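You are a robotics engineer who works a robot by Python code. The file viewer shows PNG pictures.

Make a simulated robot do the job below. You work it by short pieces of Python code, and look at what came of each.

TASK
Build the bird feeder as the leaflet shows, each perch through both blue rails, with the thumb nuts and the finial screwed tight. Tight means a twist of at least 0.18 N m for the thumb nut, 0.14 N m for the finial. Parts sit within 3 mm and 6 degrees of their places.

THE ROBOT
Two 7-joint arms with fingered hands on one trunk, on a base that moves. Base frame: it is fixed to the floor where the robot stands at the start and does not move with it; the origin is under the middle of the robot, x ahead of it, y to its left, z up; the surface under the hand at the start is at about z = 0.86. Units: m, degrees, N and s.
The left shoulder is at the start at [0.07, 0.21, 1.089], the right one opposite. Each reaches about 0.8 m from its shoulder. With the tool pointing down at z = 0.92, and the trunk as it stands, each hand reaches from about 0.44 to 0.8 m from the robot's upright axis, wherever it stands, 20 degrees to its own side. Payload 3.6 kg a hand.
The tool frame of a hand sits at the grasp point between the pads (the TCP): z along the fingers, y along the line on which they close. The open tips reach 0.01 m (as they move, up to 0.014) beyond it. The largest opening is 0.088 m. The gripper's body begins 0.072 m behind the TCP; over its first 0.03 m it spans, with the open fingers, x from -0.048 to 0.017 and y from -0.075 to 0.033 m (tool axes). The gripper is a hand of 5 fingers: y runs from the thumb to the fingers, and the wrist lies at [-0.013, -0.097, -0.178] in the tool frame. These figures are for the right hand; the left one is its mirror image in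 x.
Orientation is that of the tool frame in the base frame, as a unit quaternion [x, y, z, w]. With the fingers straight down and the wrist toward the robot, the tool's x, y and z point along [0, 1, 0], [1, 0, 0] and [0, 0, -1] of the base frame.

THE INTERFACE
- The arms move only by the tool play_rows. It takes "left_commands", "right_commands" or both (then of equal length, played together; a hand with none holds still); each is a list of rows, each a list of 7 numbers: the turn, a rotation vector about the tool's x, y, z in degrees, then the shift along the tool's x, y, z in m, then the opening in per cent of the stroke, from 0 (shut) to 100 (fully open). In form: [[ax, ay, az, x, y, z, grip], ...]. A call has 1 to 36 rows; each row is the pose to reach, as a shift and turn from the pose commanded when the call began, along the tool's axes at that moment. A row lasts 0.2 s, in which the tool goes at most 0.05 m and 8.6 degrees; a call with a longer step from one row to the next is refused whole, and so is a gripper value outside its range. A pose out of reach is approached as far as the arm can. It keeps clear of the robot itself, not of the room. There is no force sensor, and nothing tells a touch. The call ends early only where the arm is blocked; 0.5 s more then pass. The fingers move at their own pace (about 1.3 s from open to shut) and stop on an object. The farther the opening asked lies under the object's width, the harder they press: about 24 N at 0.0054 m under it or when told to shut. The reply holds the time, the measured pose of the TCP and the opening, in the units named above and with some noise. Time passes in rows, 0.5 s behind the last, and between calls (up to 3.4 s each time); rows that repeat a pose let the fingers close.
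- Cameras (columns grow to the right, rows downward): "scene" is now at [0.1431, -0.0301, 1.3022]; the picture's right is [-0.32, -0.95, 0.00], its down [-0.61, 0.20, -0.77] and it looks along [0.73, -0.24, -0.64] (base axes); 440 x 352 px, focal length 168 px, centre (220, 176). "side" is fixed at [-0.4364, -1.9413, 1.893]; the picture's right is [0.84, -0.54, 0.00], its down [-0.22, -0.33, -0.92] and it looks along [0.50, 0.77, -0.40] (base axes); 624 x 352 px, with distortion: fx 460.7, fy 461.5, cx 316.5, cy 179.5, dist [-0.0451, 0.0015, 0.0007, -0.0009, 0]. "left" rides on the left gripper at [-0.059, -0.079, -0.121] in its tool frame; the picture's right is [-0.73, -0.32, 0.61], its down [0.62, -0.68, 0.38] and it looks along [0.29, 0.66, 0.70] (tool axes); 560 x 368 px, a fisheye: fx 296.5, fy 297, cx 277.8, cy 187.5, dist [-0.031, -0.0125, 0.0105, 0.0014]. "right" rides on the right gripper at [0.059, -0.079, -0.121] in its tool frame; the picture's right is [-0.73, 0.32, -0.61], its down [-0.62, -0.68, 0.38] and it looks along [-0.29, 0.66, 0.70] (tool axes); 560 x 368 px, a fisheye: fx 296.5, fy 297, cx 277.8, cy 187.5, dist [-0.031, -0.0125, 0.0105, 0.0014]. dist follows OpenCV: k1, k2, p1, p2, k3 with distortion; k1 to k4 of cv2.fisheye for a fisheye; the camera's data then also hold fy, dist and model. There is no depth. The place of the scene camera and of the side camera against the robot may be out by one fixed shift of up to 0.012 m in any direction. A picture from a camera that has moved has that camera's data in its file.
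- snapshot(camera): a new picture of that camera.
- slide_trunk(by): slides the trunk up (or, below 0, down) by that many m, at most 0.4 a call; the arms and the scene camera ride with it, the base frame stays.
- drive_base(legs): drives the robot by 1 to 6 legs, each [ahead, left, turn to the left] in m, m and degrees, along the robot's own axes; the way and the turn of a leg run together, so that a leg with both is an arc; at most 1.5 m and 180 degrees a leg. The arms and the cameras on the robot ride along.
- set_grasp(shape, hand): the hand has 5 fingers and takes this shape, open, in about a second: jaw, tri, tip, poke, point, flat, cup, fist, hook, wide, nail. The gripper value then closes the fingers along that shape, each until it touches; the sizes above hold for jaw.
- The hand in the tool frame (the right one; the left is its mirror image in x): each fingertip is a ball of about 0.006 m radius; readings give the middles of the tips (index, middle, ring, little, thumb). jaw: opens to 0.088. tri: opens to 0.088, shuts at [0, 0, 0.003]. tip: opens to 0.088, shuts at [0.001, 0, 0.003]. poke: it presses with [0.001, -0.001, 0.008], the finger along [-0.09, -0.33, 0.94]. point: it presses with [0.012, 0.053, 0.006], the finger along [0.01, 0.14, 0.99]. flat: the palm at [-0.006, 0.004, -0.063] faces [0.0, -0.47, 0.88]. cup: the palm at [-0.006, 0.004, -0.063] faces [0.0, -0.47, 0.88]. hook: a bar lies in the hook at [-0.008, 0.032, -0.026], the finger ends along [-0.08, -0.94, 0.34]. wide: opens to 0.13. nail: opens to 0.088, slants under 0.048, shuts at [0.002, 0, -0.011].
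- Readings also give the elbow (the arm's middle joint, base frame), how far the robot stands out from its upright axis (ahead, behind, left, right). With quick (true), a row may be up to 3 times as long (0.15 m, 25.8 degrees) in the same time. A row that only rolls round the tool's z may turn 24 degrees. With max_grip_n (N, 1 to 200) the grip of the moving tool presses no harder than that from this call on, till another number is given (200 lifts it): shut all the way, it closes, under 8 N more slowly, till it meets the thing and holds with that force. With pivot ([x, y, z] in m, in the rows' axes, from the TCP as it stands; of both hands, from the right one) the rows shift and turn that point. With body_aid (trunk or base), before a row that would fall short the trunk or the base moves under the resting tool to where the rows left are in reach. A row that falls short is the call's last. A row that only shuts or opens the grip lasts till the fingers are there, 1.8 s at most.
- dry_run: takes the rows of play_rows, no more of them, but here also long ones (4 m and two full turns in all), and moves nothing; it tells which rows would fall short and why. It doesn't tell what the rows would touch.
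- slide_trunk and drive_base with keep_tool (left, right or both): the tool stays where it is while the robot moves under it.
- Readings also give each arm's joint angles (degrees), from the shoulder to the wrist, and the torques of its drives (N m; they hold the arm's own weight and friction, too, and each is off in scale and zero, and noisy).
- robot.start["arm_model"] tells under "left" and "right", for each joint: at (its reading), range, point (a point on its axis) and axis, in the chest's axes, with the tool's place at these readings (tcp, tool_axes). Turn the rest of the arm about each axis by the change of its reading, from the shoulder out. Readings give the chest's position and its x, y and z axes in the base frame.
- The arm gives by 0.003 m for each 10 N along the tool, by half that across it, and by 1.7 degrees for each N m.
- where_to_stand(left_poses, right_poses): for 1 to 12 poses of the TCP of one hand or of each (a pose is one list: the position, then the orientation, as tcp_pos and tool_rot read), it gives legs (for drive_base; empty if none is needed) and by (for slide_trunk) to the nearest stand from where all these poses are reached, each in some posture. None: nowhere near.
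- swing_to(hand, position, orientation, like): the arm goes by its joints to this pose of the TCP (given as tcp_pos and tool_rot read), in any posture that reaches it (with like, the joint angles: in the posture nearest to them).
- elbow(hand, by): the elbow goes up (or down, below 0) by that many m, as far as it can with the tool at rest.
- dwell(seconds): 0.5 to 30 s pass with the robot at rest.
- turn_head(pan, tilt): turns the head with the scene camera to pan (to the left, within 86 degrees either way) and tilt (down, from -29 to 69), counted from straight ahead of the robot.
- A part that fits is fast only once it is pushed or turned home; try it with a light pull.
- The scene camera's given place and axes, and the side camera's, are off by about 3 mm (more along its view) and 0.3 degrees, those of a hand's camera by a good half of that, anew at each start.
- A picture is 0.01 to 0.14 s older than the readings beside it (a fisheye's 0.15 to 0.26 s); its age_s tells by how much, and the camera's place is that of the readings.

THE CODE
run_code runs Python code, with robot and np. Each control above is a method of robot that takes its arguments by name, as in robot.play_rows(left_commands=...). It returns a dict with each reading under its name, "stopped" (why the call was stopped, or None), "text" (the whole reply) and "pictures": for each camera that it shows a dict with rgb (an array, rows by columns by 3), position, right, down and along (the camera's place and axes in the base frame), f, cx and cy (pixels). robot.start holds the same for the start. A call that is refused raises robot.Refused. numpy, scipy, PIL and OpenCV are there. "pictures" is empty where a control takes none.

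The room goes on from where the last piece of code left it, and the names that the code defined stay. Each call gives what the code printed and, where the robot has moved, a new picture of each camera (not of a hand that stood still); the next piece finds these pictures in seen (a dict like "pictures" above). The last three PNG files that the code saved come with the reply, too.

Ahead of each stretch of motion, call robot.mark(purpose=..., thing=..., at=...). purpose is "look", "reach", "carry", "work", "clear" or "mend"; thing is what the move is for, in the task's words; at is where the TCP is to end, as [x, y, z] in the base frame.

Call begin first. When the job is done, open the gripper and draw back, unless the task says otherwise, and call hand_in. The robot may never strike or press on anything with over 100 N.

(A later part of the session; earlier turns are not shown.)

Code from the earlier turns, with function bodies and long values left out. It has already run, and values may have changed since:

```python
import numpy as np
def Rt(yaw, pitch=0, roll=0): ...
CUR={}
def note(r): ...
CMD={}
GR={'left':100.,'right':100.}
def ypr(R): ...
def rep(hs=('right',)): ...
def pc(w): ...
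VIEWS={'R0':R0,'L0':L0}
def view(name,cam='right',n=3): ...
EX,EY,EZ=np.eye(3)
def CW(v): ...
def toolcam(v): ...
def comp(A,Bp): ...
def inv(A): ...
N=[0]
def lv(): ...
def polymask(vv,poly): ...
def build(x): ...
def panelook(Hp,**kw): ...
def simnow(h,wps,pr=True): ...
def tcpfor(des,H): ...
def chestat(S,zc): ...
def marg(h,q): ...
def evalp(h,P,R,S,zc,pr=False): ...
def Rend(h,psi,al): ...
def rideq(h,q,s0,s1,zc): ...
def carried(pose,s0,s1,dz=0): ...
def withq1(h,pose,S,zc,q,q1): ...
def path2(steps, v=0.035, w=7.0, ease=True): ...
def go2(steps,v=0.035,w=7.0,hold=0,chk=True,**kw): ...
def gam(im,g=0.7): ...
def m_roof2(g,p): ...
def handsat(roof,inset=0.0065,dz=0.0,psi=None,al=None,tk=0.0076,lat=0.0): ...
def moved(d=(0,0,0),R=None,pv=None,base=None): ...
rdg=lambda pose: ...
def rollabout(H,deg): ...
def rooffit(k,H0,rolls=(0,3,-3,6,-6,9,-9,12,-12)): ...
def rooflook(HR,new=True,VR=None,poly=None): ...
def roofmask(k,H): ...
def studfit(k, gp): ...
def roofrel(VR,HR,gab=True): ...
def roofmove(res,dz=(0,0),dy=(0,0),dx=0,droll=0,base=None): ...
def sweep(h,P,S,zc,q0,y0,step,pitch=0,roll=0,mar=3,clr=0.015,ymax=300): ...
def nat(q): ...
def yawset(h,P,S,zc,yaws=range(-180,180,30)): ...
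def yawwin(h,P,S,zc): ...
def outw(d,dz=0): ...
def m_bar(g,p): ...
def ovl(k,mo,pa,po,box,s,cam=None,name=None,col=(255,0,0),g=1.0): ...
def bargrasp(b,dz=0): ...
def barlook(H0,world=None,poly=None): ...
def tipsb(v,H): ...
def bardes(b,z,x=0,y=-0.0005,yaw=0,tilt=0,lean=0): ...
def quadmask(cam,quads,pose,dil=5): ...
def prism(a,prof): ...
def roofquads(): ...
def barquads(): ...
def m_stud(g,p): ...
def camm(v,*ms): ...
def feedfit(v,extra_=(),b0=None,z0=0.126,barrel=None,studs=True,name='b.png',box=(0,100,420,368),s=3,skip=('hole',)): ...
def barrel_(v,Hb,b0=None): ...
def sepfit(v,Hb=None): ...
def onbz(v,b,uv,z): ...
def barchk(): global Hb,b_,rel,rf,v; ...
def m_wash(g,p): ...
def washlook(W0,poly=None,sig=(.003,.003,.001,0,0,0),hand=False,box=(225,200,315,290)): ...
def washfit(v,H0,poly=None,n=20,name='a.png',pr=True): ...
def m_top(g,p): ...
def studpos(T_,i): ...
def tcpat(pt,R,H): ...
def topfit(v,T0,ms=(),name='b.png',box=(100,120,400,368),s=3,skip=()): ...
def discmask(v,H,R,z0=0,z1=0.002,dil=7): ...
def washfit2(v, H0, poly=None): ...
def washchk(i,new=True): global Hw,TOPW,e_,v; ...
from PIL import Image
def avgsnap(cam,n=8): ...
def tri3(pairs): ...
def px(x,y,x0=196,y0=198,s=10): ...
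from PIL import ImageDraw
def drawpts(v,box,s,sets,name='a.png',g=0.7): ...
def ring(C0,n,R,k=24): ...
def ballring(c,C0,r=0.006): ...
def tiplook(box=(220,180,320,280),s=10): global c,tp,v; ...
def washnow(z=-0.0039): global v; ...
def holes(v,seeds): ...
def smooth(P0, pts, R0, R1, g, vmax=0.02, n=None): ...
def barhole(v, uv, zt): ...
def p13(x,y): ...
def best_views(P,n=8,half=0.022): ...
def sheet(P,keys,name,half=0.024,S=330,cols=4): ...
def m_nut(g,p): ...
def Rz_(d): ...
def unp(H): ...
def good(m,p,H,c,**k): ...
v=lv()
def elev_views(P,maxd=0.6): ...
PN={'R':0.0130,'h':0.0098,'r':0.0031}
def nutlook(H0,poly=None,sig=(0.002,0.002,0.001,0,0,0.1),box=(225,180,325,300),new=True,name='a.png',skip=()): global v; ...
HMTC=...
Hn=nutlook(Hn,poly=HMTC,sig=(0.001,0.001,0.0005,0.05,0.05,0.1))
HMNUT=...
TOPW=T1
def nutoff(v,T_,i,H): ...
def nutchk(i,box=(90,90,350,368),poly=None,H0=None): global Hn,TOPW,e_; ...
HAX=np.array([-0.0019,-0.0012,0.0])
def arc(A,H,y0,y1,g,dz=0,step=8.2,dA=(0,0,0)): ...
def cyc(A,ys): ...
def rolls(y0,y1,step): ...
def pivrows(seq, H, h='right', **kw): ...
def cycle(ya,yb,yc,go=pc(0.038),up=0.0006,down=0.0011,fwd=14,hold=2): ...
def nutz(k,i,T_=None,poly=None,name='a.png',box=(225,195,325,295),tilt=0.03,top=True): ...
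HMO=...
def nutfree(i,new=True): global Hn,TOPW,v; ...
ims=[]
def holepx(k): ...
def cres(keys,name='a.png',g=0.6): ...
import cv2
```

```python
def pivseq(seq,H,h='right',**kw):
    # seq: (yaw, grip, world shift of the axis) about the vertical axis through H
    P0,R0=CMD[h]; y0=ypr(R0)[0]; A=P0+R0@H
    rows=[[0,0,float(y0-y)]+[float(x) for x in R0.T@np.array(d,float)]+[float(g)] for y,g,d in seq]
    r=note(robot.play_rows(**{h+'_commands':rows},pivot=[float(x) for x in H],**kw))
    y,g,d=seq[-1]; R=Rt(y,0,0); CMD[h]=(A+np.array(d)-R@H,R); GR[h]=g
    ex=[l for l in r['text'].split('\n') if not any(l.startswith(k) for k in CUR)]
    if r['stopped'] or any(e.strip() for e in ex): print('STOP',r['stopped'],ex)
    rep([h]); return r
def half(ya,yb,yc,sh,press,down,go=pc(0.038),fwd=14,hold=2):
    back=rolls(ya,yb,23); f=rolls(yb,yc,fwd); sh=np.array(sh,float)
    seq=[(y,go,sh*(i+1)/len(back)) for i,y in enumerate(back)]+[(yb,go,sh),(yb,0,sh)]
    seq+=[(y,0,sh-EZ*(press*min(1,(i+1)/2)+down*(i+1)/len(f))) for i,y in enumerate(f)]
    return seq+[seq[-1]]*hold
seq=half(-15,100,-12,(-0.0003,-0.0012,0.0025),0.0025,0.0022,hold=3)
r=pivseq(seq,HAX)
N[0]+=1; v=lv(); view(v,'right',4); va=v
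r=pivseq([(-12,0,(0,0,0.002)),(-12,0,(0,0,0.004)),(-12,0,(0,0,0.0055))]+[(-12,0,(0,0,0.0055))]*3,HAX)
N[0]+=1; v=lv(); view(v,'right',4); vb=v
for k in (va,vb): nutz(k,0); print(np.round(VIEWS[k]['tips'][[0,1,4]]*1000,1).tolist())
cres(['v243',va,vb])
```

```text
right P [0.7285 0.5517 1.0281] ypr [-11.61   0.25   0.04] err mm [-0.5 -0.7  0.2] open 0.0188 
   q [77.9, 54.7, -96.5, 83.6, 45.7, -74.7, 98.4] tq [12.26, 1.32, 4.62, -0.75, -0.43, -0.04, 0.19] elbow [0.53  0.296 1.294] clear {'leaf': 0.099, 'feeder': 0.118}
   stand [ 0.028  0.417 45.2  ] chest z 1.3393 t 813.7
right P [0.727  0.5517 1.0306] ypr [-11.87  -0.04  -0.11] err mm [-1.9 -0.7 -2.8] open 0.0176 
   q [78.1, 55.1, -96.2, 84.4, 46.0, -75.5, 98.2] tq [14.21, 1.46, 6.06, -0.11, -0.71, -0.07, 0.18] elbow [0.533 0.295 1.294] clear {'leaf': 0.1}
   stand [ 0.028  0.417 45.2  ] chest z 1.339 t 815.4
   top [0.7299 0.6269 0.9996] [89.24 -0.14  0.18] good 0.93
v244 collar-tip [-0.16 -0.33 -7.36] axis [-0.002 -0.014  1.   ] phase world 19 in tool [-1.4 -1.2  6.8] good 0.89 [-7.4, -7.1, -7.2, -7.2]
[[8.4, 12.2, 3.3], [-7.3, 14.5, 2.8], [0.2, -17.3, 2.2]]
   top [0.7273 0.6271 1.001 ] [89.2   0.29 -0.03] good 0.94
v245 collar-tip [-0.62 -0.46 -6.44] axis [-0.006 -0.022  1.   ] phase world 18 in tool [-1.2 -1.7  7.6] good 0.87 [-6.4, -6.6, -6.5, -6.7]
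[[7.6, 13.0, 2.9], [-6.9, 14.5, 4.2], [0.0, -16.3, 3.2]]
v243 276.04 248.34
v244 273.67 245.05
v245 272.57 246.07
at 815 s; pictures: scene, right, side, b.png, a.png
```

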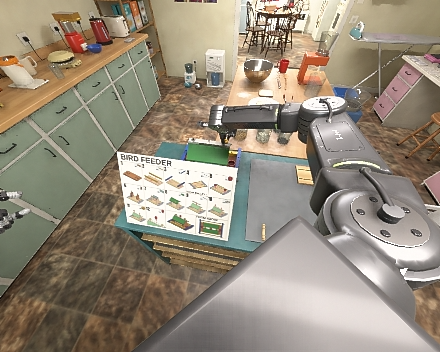

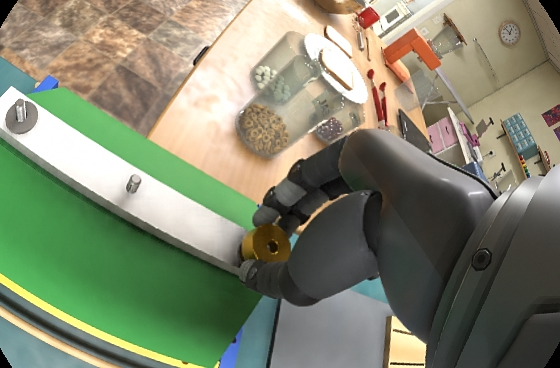

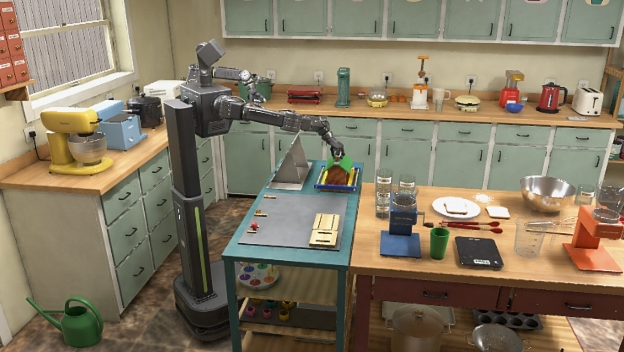

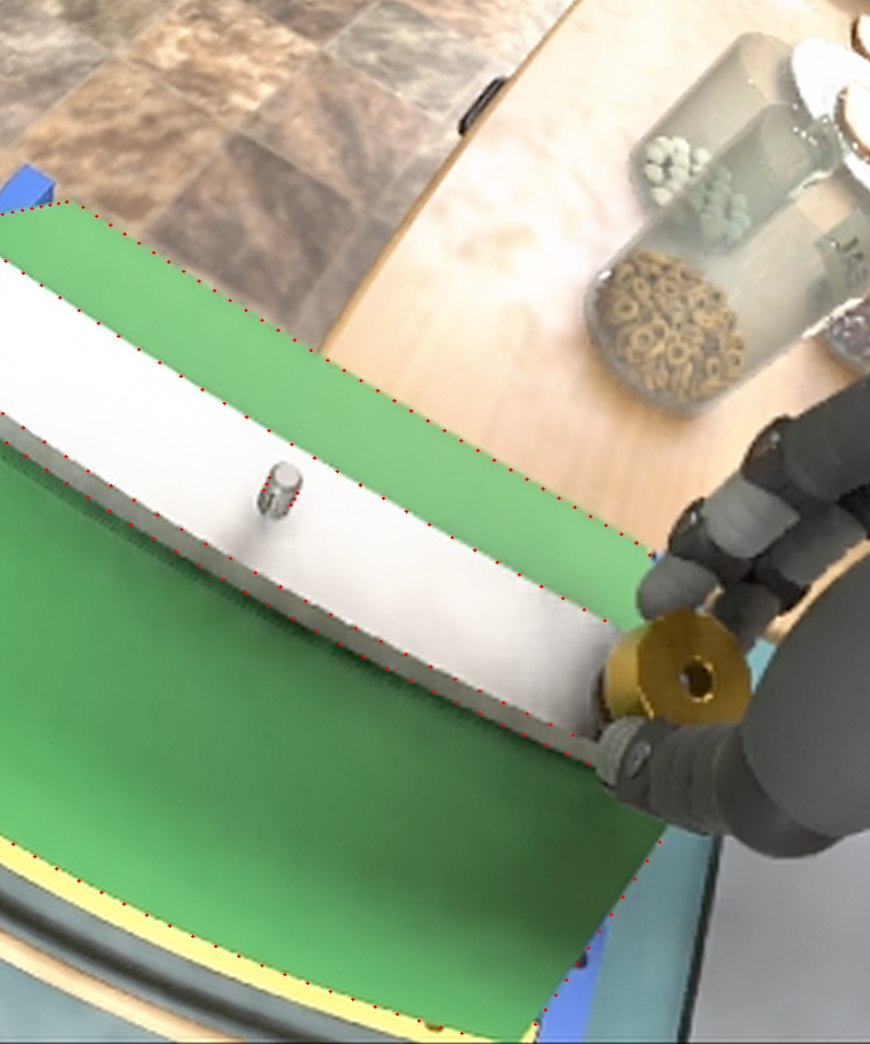

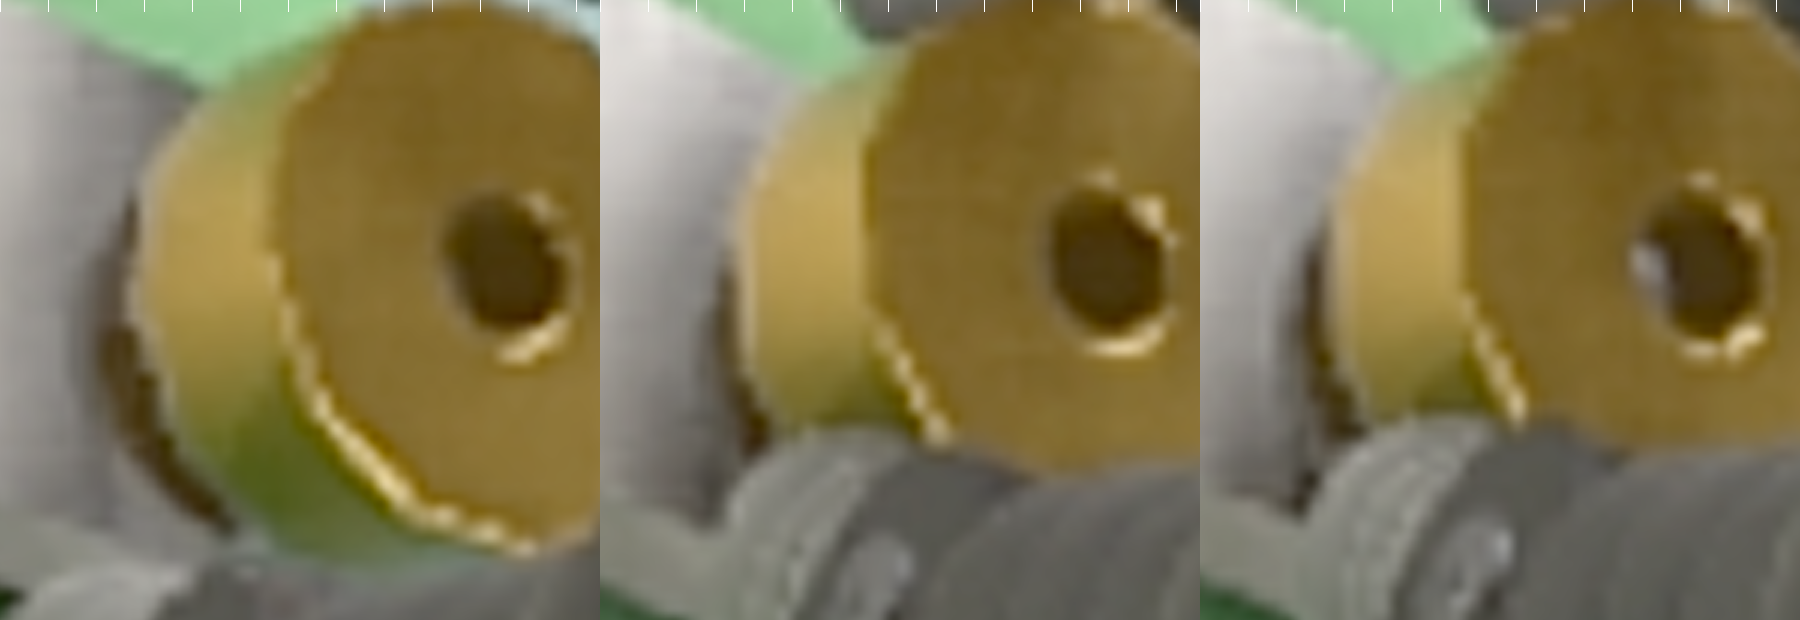

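```python
def full(ya,yb,yc,pre=(0,0,0),sh=(0,0,0.003),press=0.0015,down=0.0022,go=pc(0.038),fwd=15,hold=2):
    pre=np.array(pre,float); seq=[]
    if np.any(pre): seq+=[(ya,0,pre*0.6),(ya,0,pre)]
    seq+=[(ya,go,pre)]
    return seq+[(y,g,pre+d) for y,g,d in half(ya,yb,yc,sh,press,down,go,fwd,hold)]
seq=full(-12,100,-12,pre=(0,0,-0.0055),sh=(0,0,0.004),press=0.002,down=0.0026,hold=3); print(len(seq))
r=pivseq(seq,HAX)
N[0]+=1; v=lv(); view(v,'right',4); H,T_=nutz(v,0); TOPW=T_; print(np.round(VIEWS[v]['tips'][[0,1,4]]*1000,1).tolist())
cres(['v243','v244',v])
```

```text
23
right P [0.7272 0.5526 1.028 ] ypr [-11.87   0.22   0.29] err mm [-1.7  0.3  0.7] open 0.0153 
   q [80.7, 54.6, -101.0, 83.9, 47.1, -73.3, 100.3] tq [10.13, 0.06, 3.47, 0.14, 0.44, -0.07, 0.06] elbow [0.53  0.299 1.307] clear {'leaf': 0.101, 'feeder': 0.119}
   stand [ 0.028  0.417 45.2  ] chest z 1.3414 t 822.1
   top [0.728  0.6261 0.9997] [88.95 -0.07  0.22] good 0.95
v246 collar-tip [-0.74 -0.86 -6.49] axis [-0.013 -0.024  1.   ] phase world 26 in tool [-2.5 -2.2  6.9] good 0.78 [-6.5, -6.4, -6.3, -6.3]
[[6.5, 11.2, 2.7], [-6.4, 14.4, 4.1], [0.0, -16.3, 3.2]]
v243 276.04 248.34
v244 273.67 245.05
v246 274.62 248.06
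at 822 s; pictures: scene, side, b.png, a.png
```

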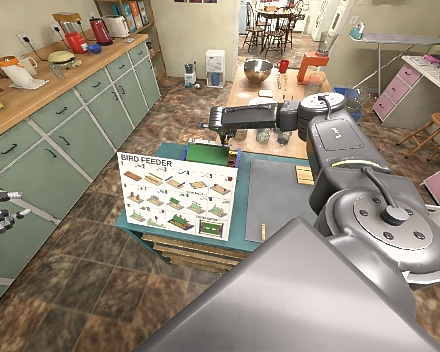

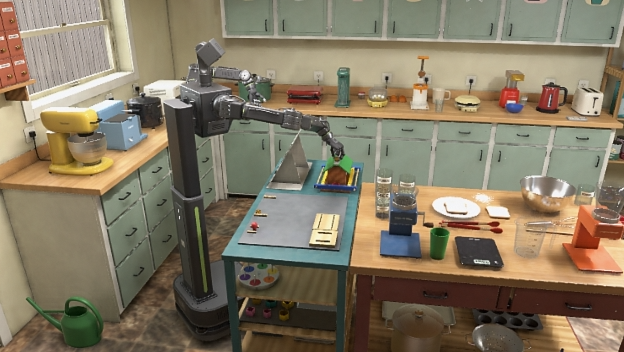

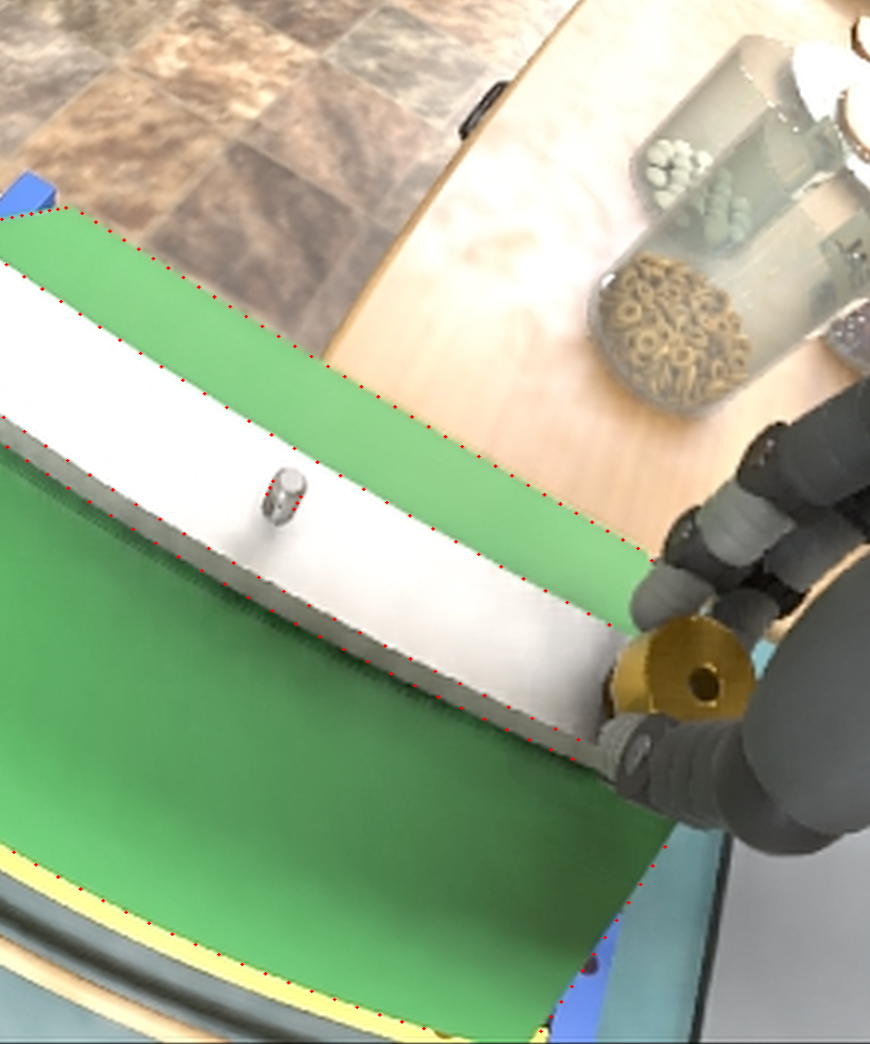

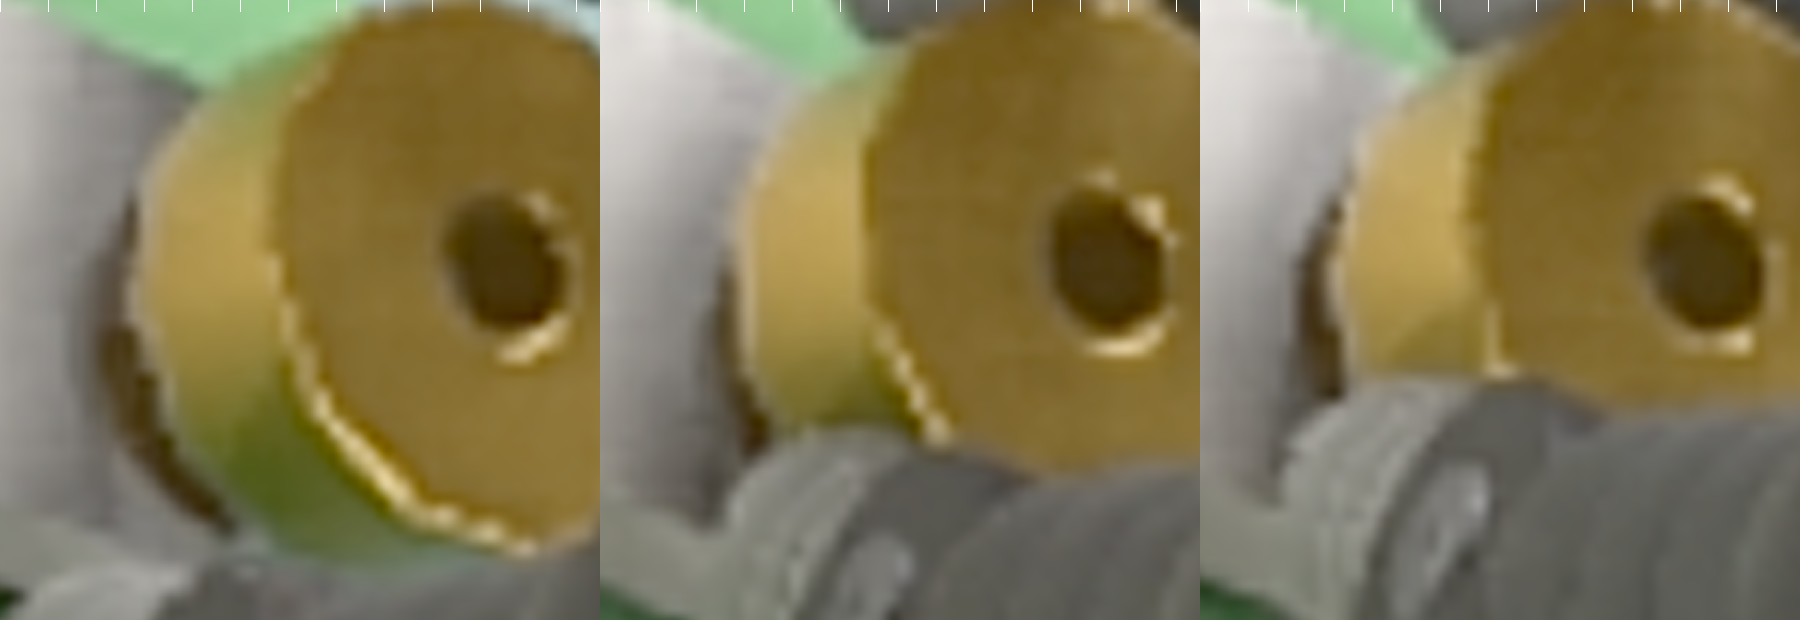

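```python
def bore(keys,name='a.png',cols=4):
    ims=[]
    for k in keys:
        x,y=holepx(k); im=VIEWS[k]['rgb'].astype(np.float32)
        M=np.array([[1/22,0,x-9],[0,1/22,y-9]]); o=cv2.warpAffine(im,M,(396,396),flags=cv2.INTER_CUBIC|cv2.WARP_INVERSE_MAP)
        o=(255*np.clip(o/np.array([170,140,90]),0,1)**0.7).astype(np.uint8); I=Image.fromarray(o); ImageDraw.Draw(I).text((4,4),k,fill=(255,0,0)); ims.append(np.array(I))
    while len(ims)%cols: ims.append(np.zeros_like(ims[0]))
    Image.fromarray(np.vstack([np.hstack(ims[i:i+cols]) for i in range(0,len(ims),cols)])).save(name)
bore(['v236','v238','v239','v240','v241','v242','v243','v244','v245','v246'])
```

```text
at 822 s; pictures: a.png
```

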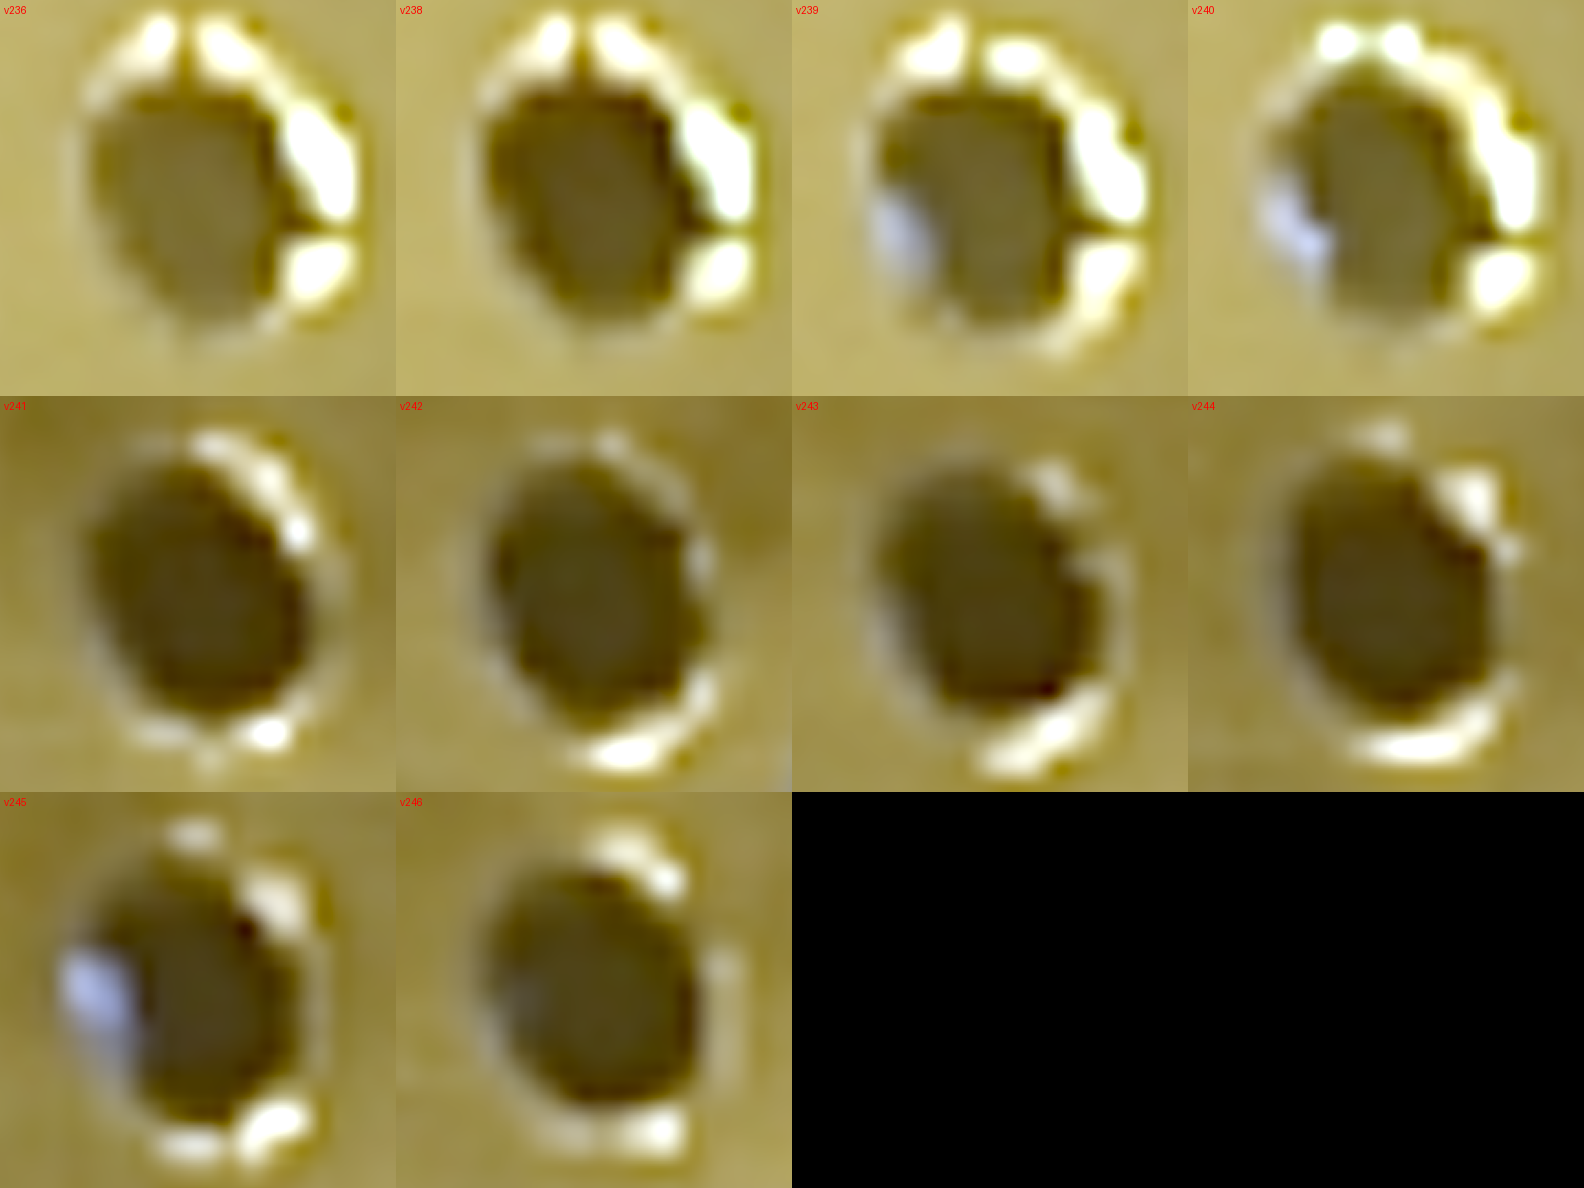

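```python
r=pivseq([(-12,pc(0.046),(0,0,0))]+[(-12,pc(0.046),(0,0,0.001))]*3,HAX)
nutfree(0); vA=v
back=rolls(-12,95,20)
r=pivseq([(y,pc(0.046),(0,0,0.003*(i+1)/len(back))) for i,y in enumerate(back)]+[(95,pc(0.046),(0,0,0.003))]*3,HAX)
nutfree(0); vB=v
cres(['v239','v240',vB],'b.png',1.0); bore(['v239','v240',vB,'v243',vA],'c.png',5)
```

```text
right P [0.728  0.5527 1.0267] ypr [-11.76   0.07  -0.14] err mm [-0.9  0.3 -1.6] open 0.0466 
   q [80.5, 54.3, -100.9, 83.4, 47.3, -73.4, 100.0] tq [13.04, 0.65, 5.21, -0.11, -0.35, 0.0, 0.09] elbow [0.532 0.299 1.301] clear {'leaf': 0.099, 'feeder': 0.116}
   stand [ 0.028  0.417 45.2  ] chest z 1.3406 t 825.0
   top [0.7299 0.6265 0.9986] [89.05 -0.01  0.21] good 0.93
v247 collar-tip [-0.46 -0.7  -6.67] axis [-0.002 -0.016  1.   ] phase world 18 in tool [-1.7 -0.9  5. ] good 0.82 [-6.7, -6.5, -6.8, -6.9]
right P [0.7237 0.5499 1.029 ] ypr [94.94 -0.07  0.22] err mm [-1.7 -1.9 -2.3] open 0.047 
   q [73.0, 58.7, -88.1, 59.1, 123.3, -53.9, -64.8] tq [13.17, 2.24, 4.46, 0.01, 0.34, 0.26, 0.13] elbow [0.528 0.271 1.285] clear {}
   stand [ 0.028  0.417 45.2  ] chest z 1.3393 t 827.0
   top [0.7289 0.6256 1.0002] [89.17  0.01  0.02] good 0.87
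v248 collar-tip [ 0.78 -0.28 -9.57] axis [0.02  0.004 1.   ] phase world 2 in tool [-3.  -1.3 10. ] good 0.82 [-9.6, -9.7, -9.8, -9.8]
v239 271.78 246.57
v240 273.26 246.12
v248 272.55 249.45
at 827 s; pictures: scene, right, side, a.png, b.png, c.png
```

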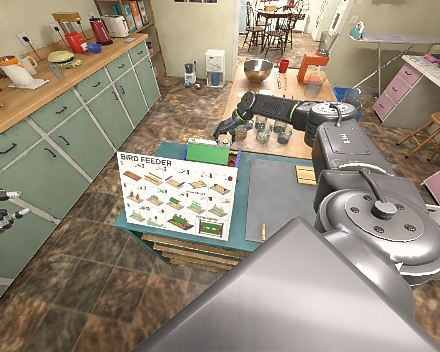

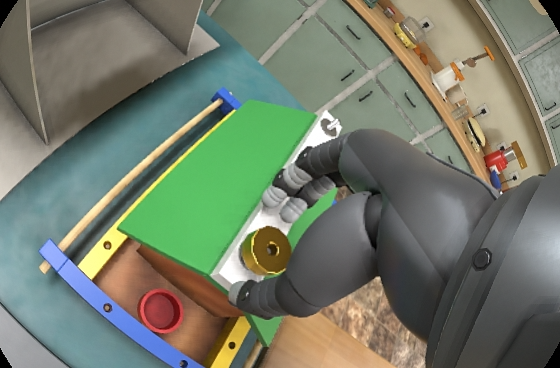

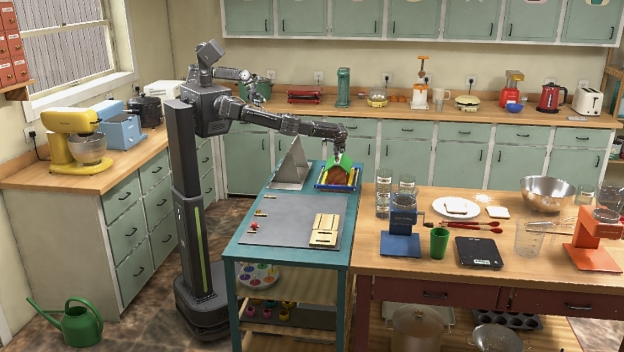

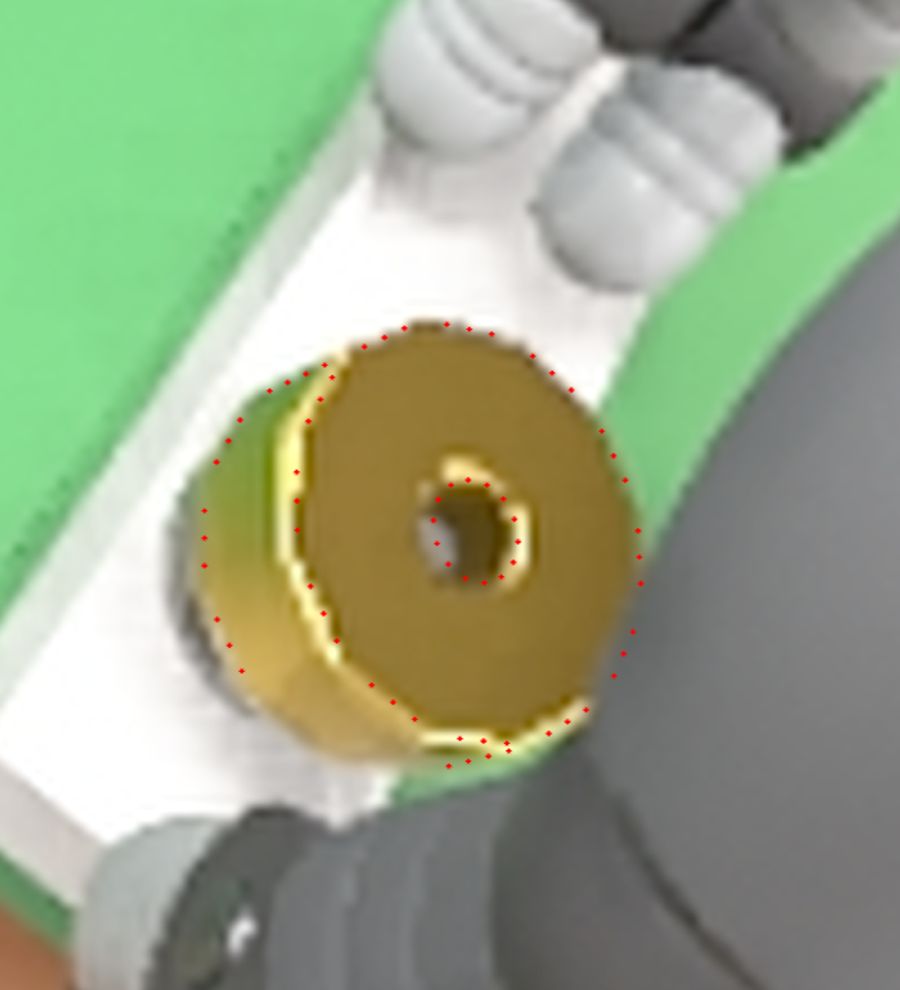

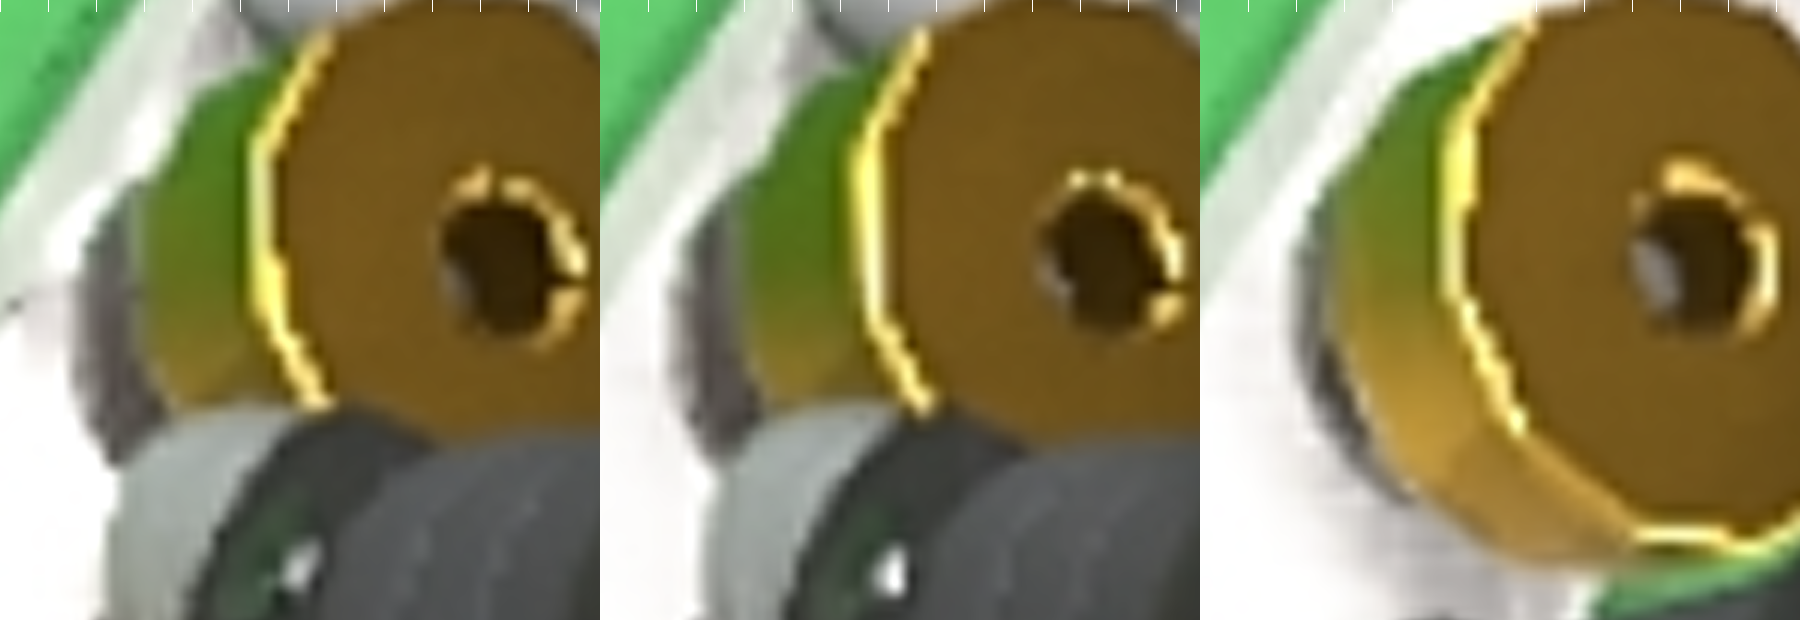

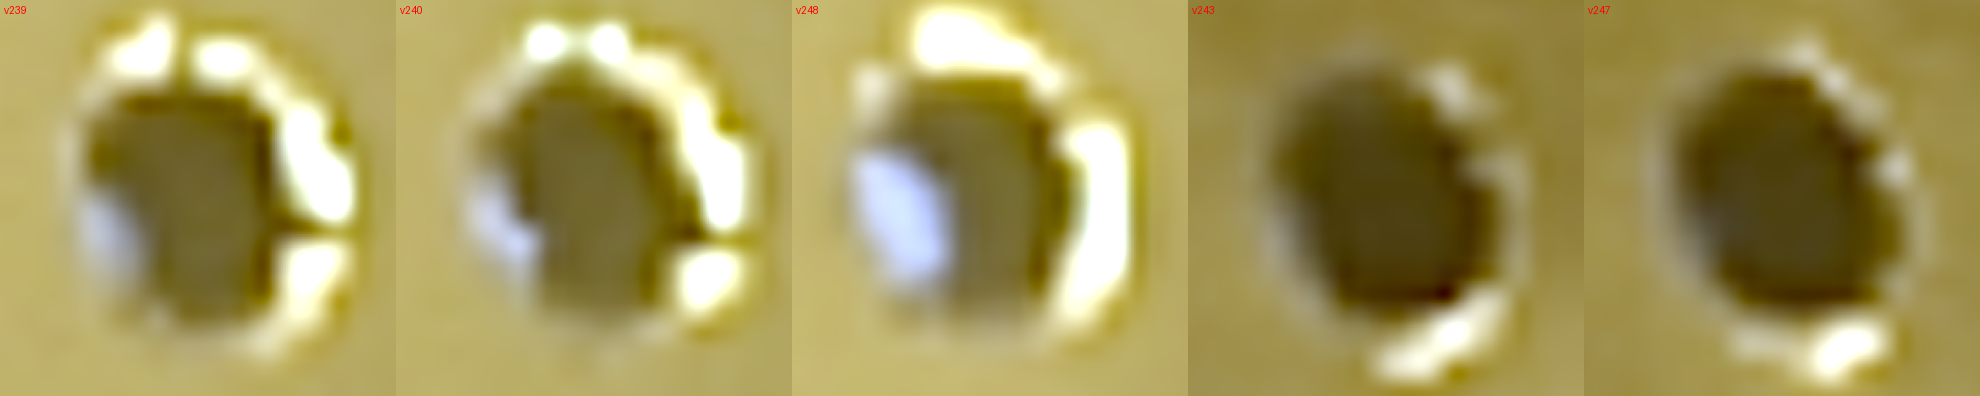

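```python
GO=pc(0.042)
def fwd_(yb,yc,down,fwd=15,hold=2,d0=np.zeros(3)):
    f=rolls(yb,yc,fwd); seq=[(yb,0,d0)]+[(y,0,d0-EZ*down*(i+1)/len(f)) for i,y in enumerate(f)]
    return seq+[seq[-1]]*hold
def cyc_(ya,yb,yc,up,down,sh=(0,0),hold=2):
    back=rolls(ya,yb,22); d=np.array([sh[0],sh[1],up])
    return [(ya,GO,np.zeros(3))]+[(y,GO,d*(i+1)/len(back)) for i,y in enumerate(back)]+[(yb,GO,d)]+fwd_(yb,yc,down,hold=hold,d0=d)
def tq7(n=1): return CUR['right_joint torques'][6]
def after(i):
    global v,TOPW,Hn
    N[0]+=1; v=lv(); view(v,'right',4); Hn,TOPW=nutz(v,i); print('   tips',np.round(VIEWS[v]['tips'][[0,1,4]]*1000,1).tolist())
r=pivseq(fwd_(95,-12,0.0024),HAX); after(0); k1=v
if abs(tq7()-0.12)<0.13:
    r=pivseq(cyc_(-12,100,-12,0.0020,0.0024),HAX); after(0)
cres(['v246',k1,v])
```

```text
right P [0.7279 0.5515 1.0287] ypr [-11.87   0.22  -0.07] err mm [-1.1 -0.9 -0.2] open 0.0169 
   q [83.1, 54.2, -104.6, 83.8, 48.6, -72.4, 101.0] tq [11.95, 0.43, 4.69, -0.34, -0.1, -0.22, 0.11] elbow [0.534 0.3   1.309] clear {'leaf': 0.102, 'feeder': 0.12}
   stand [ 0.028  0.417 45.2  ] chest z 1.343 t 830.7
   top [0.7294 0.6259 1.0007] [89.14  0.    0.24] good 0.95
v249 collar-tip [-0.89 -0.87 -6.64] axis [ 0.012 -0.033  0.999] phase world 22 in tool [-2.3 -1.8  6.6] good 0.85 [-6.6, -6.6, -6.6, -6.7]
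   tips [[6.9, 12.5, 3.4], [-8.3, 15.3, 3.3], [0.0, -17.0, 2.7]]
right P [0.7295 0.5514 1.0285] ypr [-11.72   0.36   0.36] err mm [ 0.6 -1.   0. ] open 0.015 
   q [86.3, 53.9, -109.0, 83.9, 50.2, -70.8, 102.3] tq [11.36, 0.57, 4.31, 0.08, 0.11, -0.03, 0.07] elbow [0.533 0.301 1.316] clear {'leaf': 0.103, 'feeder': 0.119}
   stand [ 0.028  0.417 45.2  ] chest z 1.3392 t 837.3
   top [0.7284 0.6262 1.001 ] [88.92 -0.08  0.35] good 0.93
v250 collar-tip [-0.9  -0.99 -6.77] axis [ 0.009 -0.034  0.999] phase world 25 in tool [-2.5 -2.9  6.5] good 0.87 [-6.8, -6.7, -6.7, -6.8]
   tips [[7.5, 9.0, 3.1], [-7.9, 13.9, 4.3], [0.5, -16.9, 3.1]]
v246 274.62 248.06
v249 275.0 246.82
v250 275.15 248.59
at 837 s; pictures: scene, right, side, b.png, a.png
```

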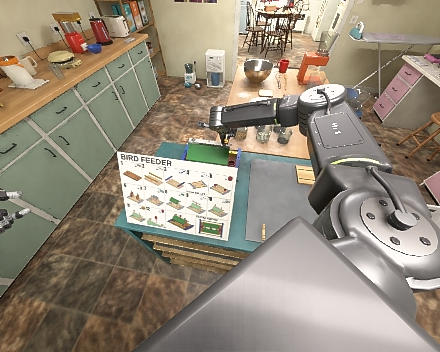

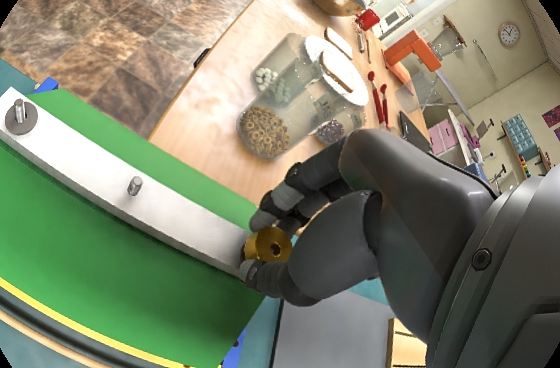

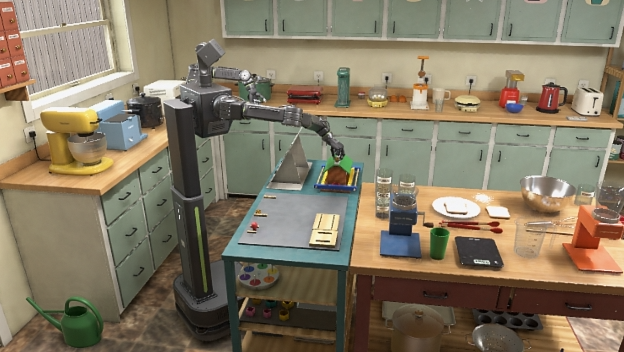

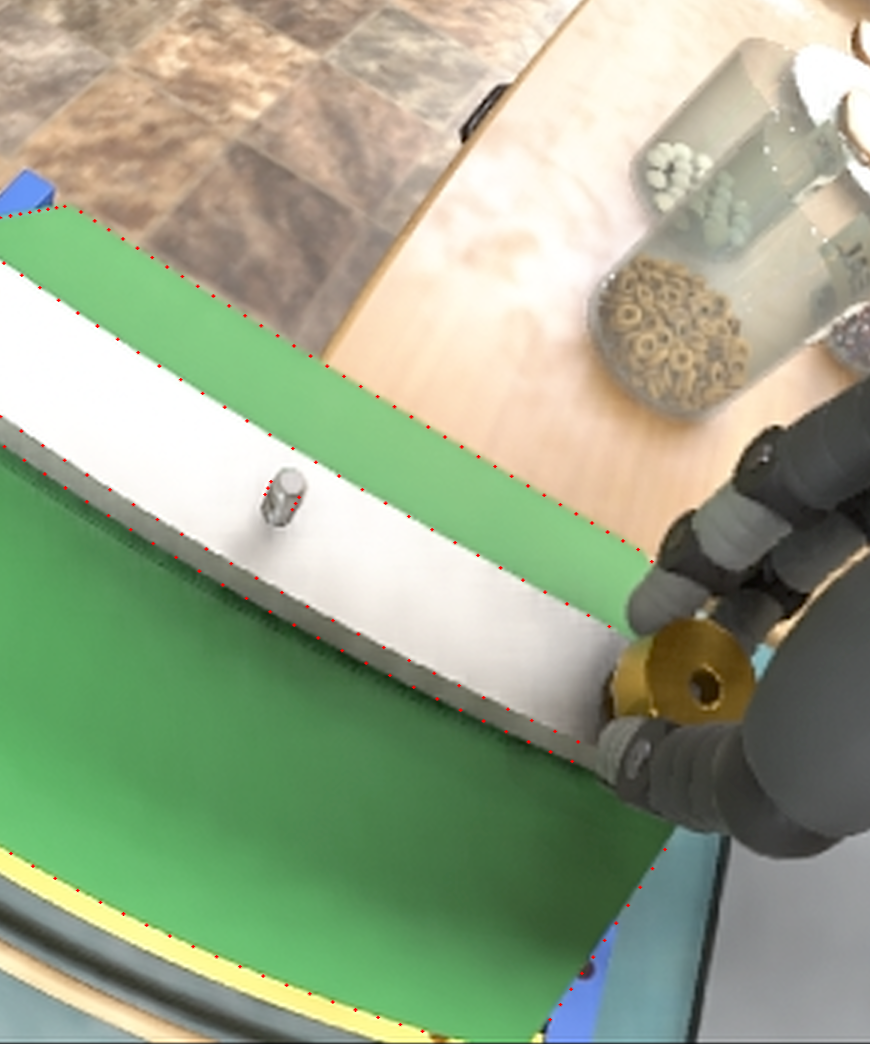

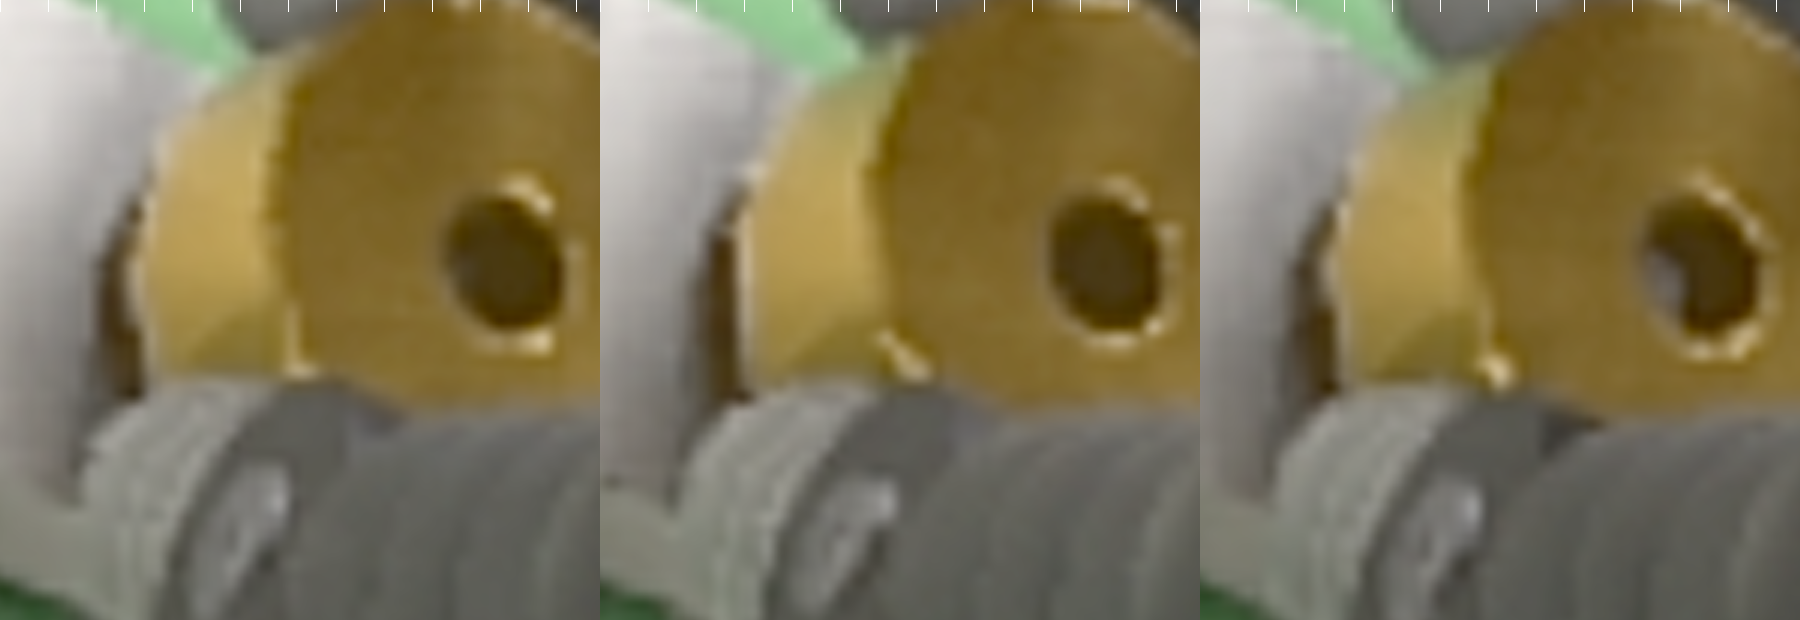

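```python
FITS={}
def nutray(k,i,poly):
    if k not in FITS:
        polymask(k,HMNUT if poly is HMTC else [(230,280),(240,268),(238,245),(246,225),(257,215),(257,202),(272,180),(300,150),(345,122),(560,120),(560,368),(420,368),(420,346),(398,326),(386,296),(378,280),(340,305),(305,320),(270,314),(236,304)])
        T_=unp(topfit(k,TOPW,[],name='b.png',box=(40,20,330,368),s=1,skip=('stud%d'%i,'tip%d'%i)))
        H,_=nutz(k,i,T_,poly=poly); FITS[k]=(T_,H)
    T_,H=FITS[k]; W=comp(toolcam(k),H); top=W[0]+W[1][:,2]*PN['h']; Ti=inv(T_)
    o=Ti[0]+Ti[1]@CW(k)['position']; p=Ti[0]+Ti[1]@top; d=(p-o)/np.linalg.norm(p-o); return o,d
def inter(R_):
    A=np.zeros((3,3)); b=np.zeros(3)
    for o,d in R_: M=np.eye(3)-np.outer(d,d); A+=M; b+=M@o
    X=np.linalg.solve(A,b); return X,[np.linalg.norm(np.cross(X-o,d))*1000 for o,d in R_]
for pr_ in [(('v240',HMTC),('v241',HMTC)),(('v247',HMO),('v248',HMO)),(('v248',HMO),('v249',HMTC)),(('v248',HMO),('v250',HMTC))]:
    X,e=inter([nutray(k,0,p) for k,p in pr_]); print('==>',pr_[0][0],pr_[1][0],'nut top centre in bar frame',np.round(X*1000,2),'top above bar top %.2f'%(X[2]*1000-10.7),np.round(e,2))
```

```text
top [0.727  0.6268 1.0012] [89.34 -0.13  0.12] good 0.90
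v240 collar-tip [-0.18  0.15 -6.4 ] axis [0.037 0.027 0.999] phase world 3 in tool [-2.  -1.   7.8] good 0.86 [-6.4, -6.4, -6.4, -6.5]
   top [0.7276 0.6271 0.9996] [89.02 -0.04  0.21] good 0.95
v241 collar-tip [-0.4  -0.35 -6.47] axis [-0.001 -0.008  1.   ] phase world 14 in tool [-2.1 -1.4  6.6] good 0.83 [-6.5, -6.8, -6.4, -6.6]
==> v240 v241 nut top centre in bar frame [-75.25   0.99  31.82] top above bar top 21.12 [0.37 0.37]
   top [0.7299 0.6265 0.9986] [89.05 -0.02  0.22] good 0.92
v247 collar-tip [-0.58 -0.65 -6.49] axis [-0.003 -0.02   1.   ] phase world 18 in tool [-1.7 -1.   4.8] good 0.79 [-6.5, -6.8, -6.9, -6.6]
   top [0.7289 0.6256 1.0002] [89.19 -0.04  0.04] good 0.87
v248 collar-tip [ 0.61 -0.26 -9.51] axis [0.036 0.002 0.999] phase world 2 in tool [-2.9 -1.3 10. ] good 0.84 [-9.5, -9.8, -9.7, -9.7]
==> v247 v248 nut top centre in bar frame [-76.82   0.51  30.03] top above bar top 19.33 [0.12 0.12]
   top [0.7294 0.6259 1.0007] [89.16 -0.03  0.27] good 0.94
v249 collar-tip [-0.9  -0.91 -6.73] axis [ 0.016 -0.035  0.999] phase world 23 in tool [-2.3 -1.7  6.7] good 0.87 [-6.7, -6.6, -6.6, -6.7]
==> v248 v249 nut top centre in bar frame [-77.     0.71  30.24] top above bar top 19.54 [0.22 0.22]
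   top [0.7284 0.626  1.001 ] [88.94 -0.16  0.37] good 0.95
v250 collar-tip [-0.86 -0.74 -6.61] axis [ 0.004 -0.038  0.999] phase world 29 in tool [-2.5 -2.9  6.4] good 0.88 [-6.6, -6.8, -6.7, -6.6]
==> v248 v250 nut top centre in bar frame [-76.98   0.73  30.19] top above bar top 19.49 [0.25 0.25]
at 837 s; pictures: b.png, a.png
```

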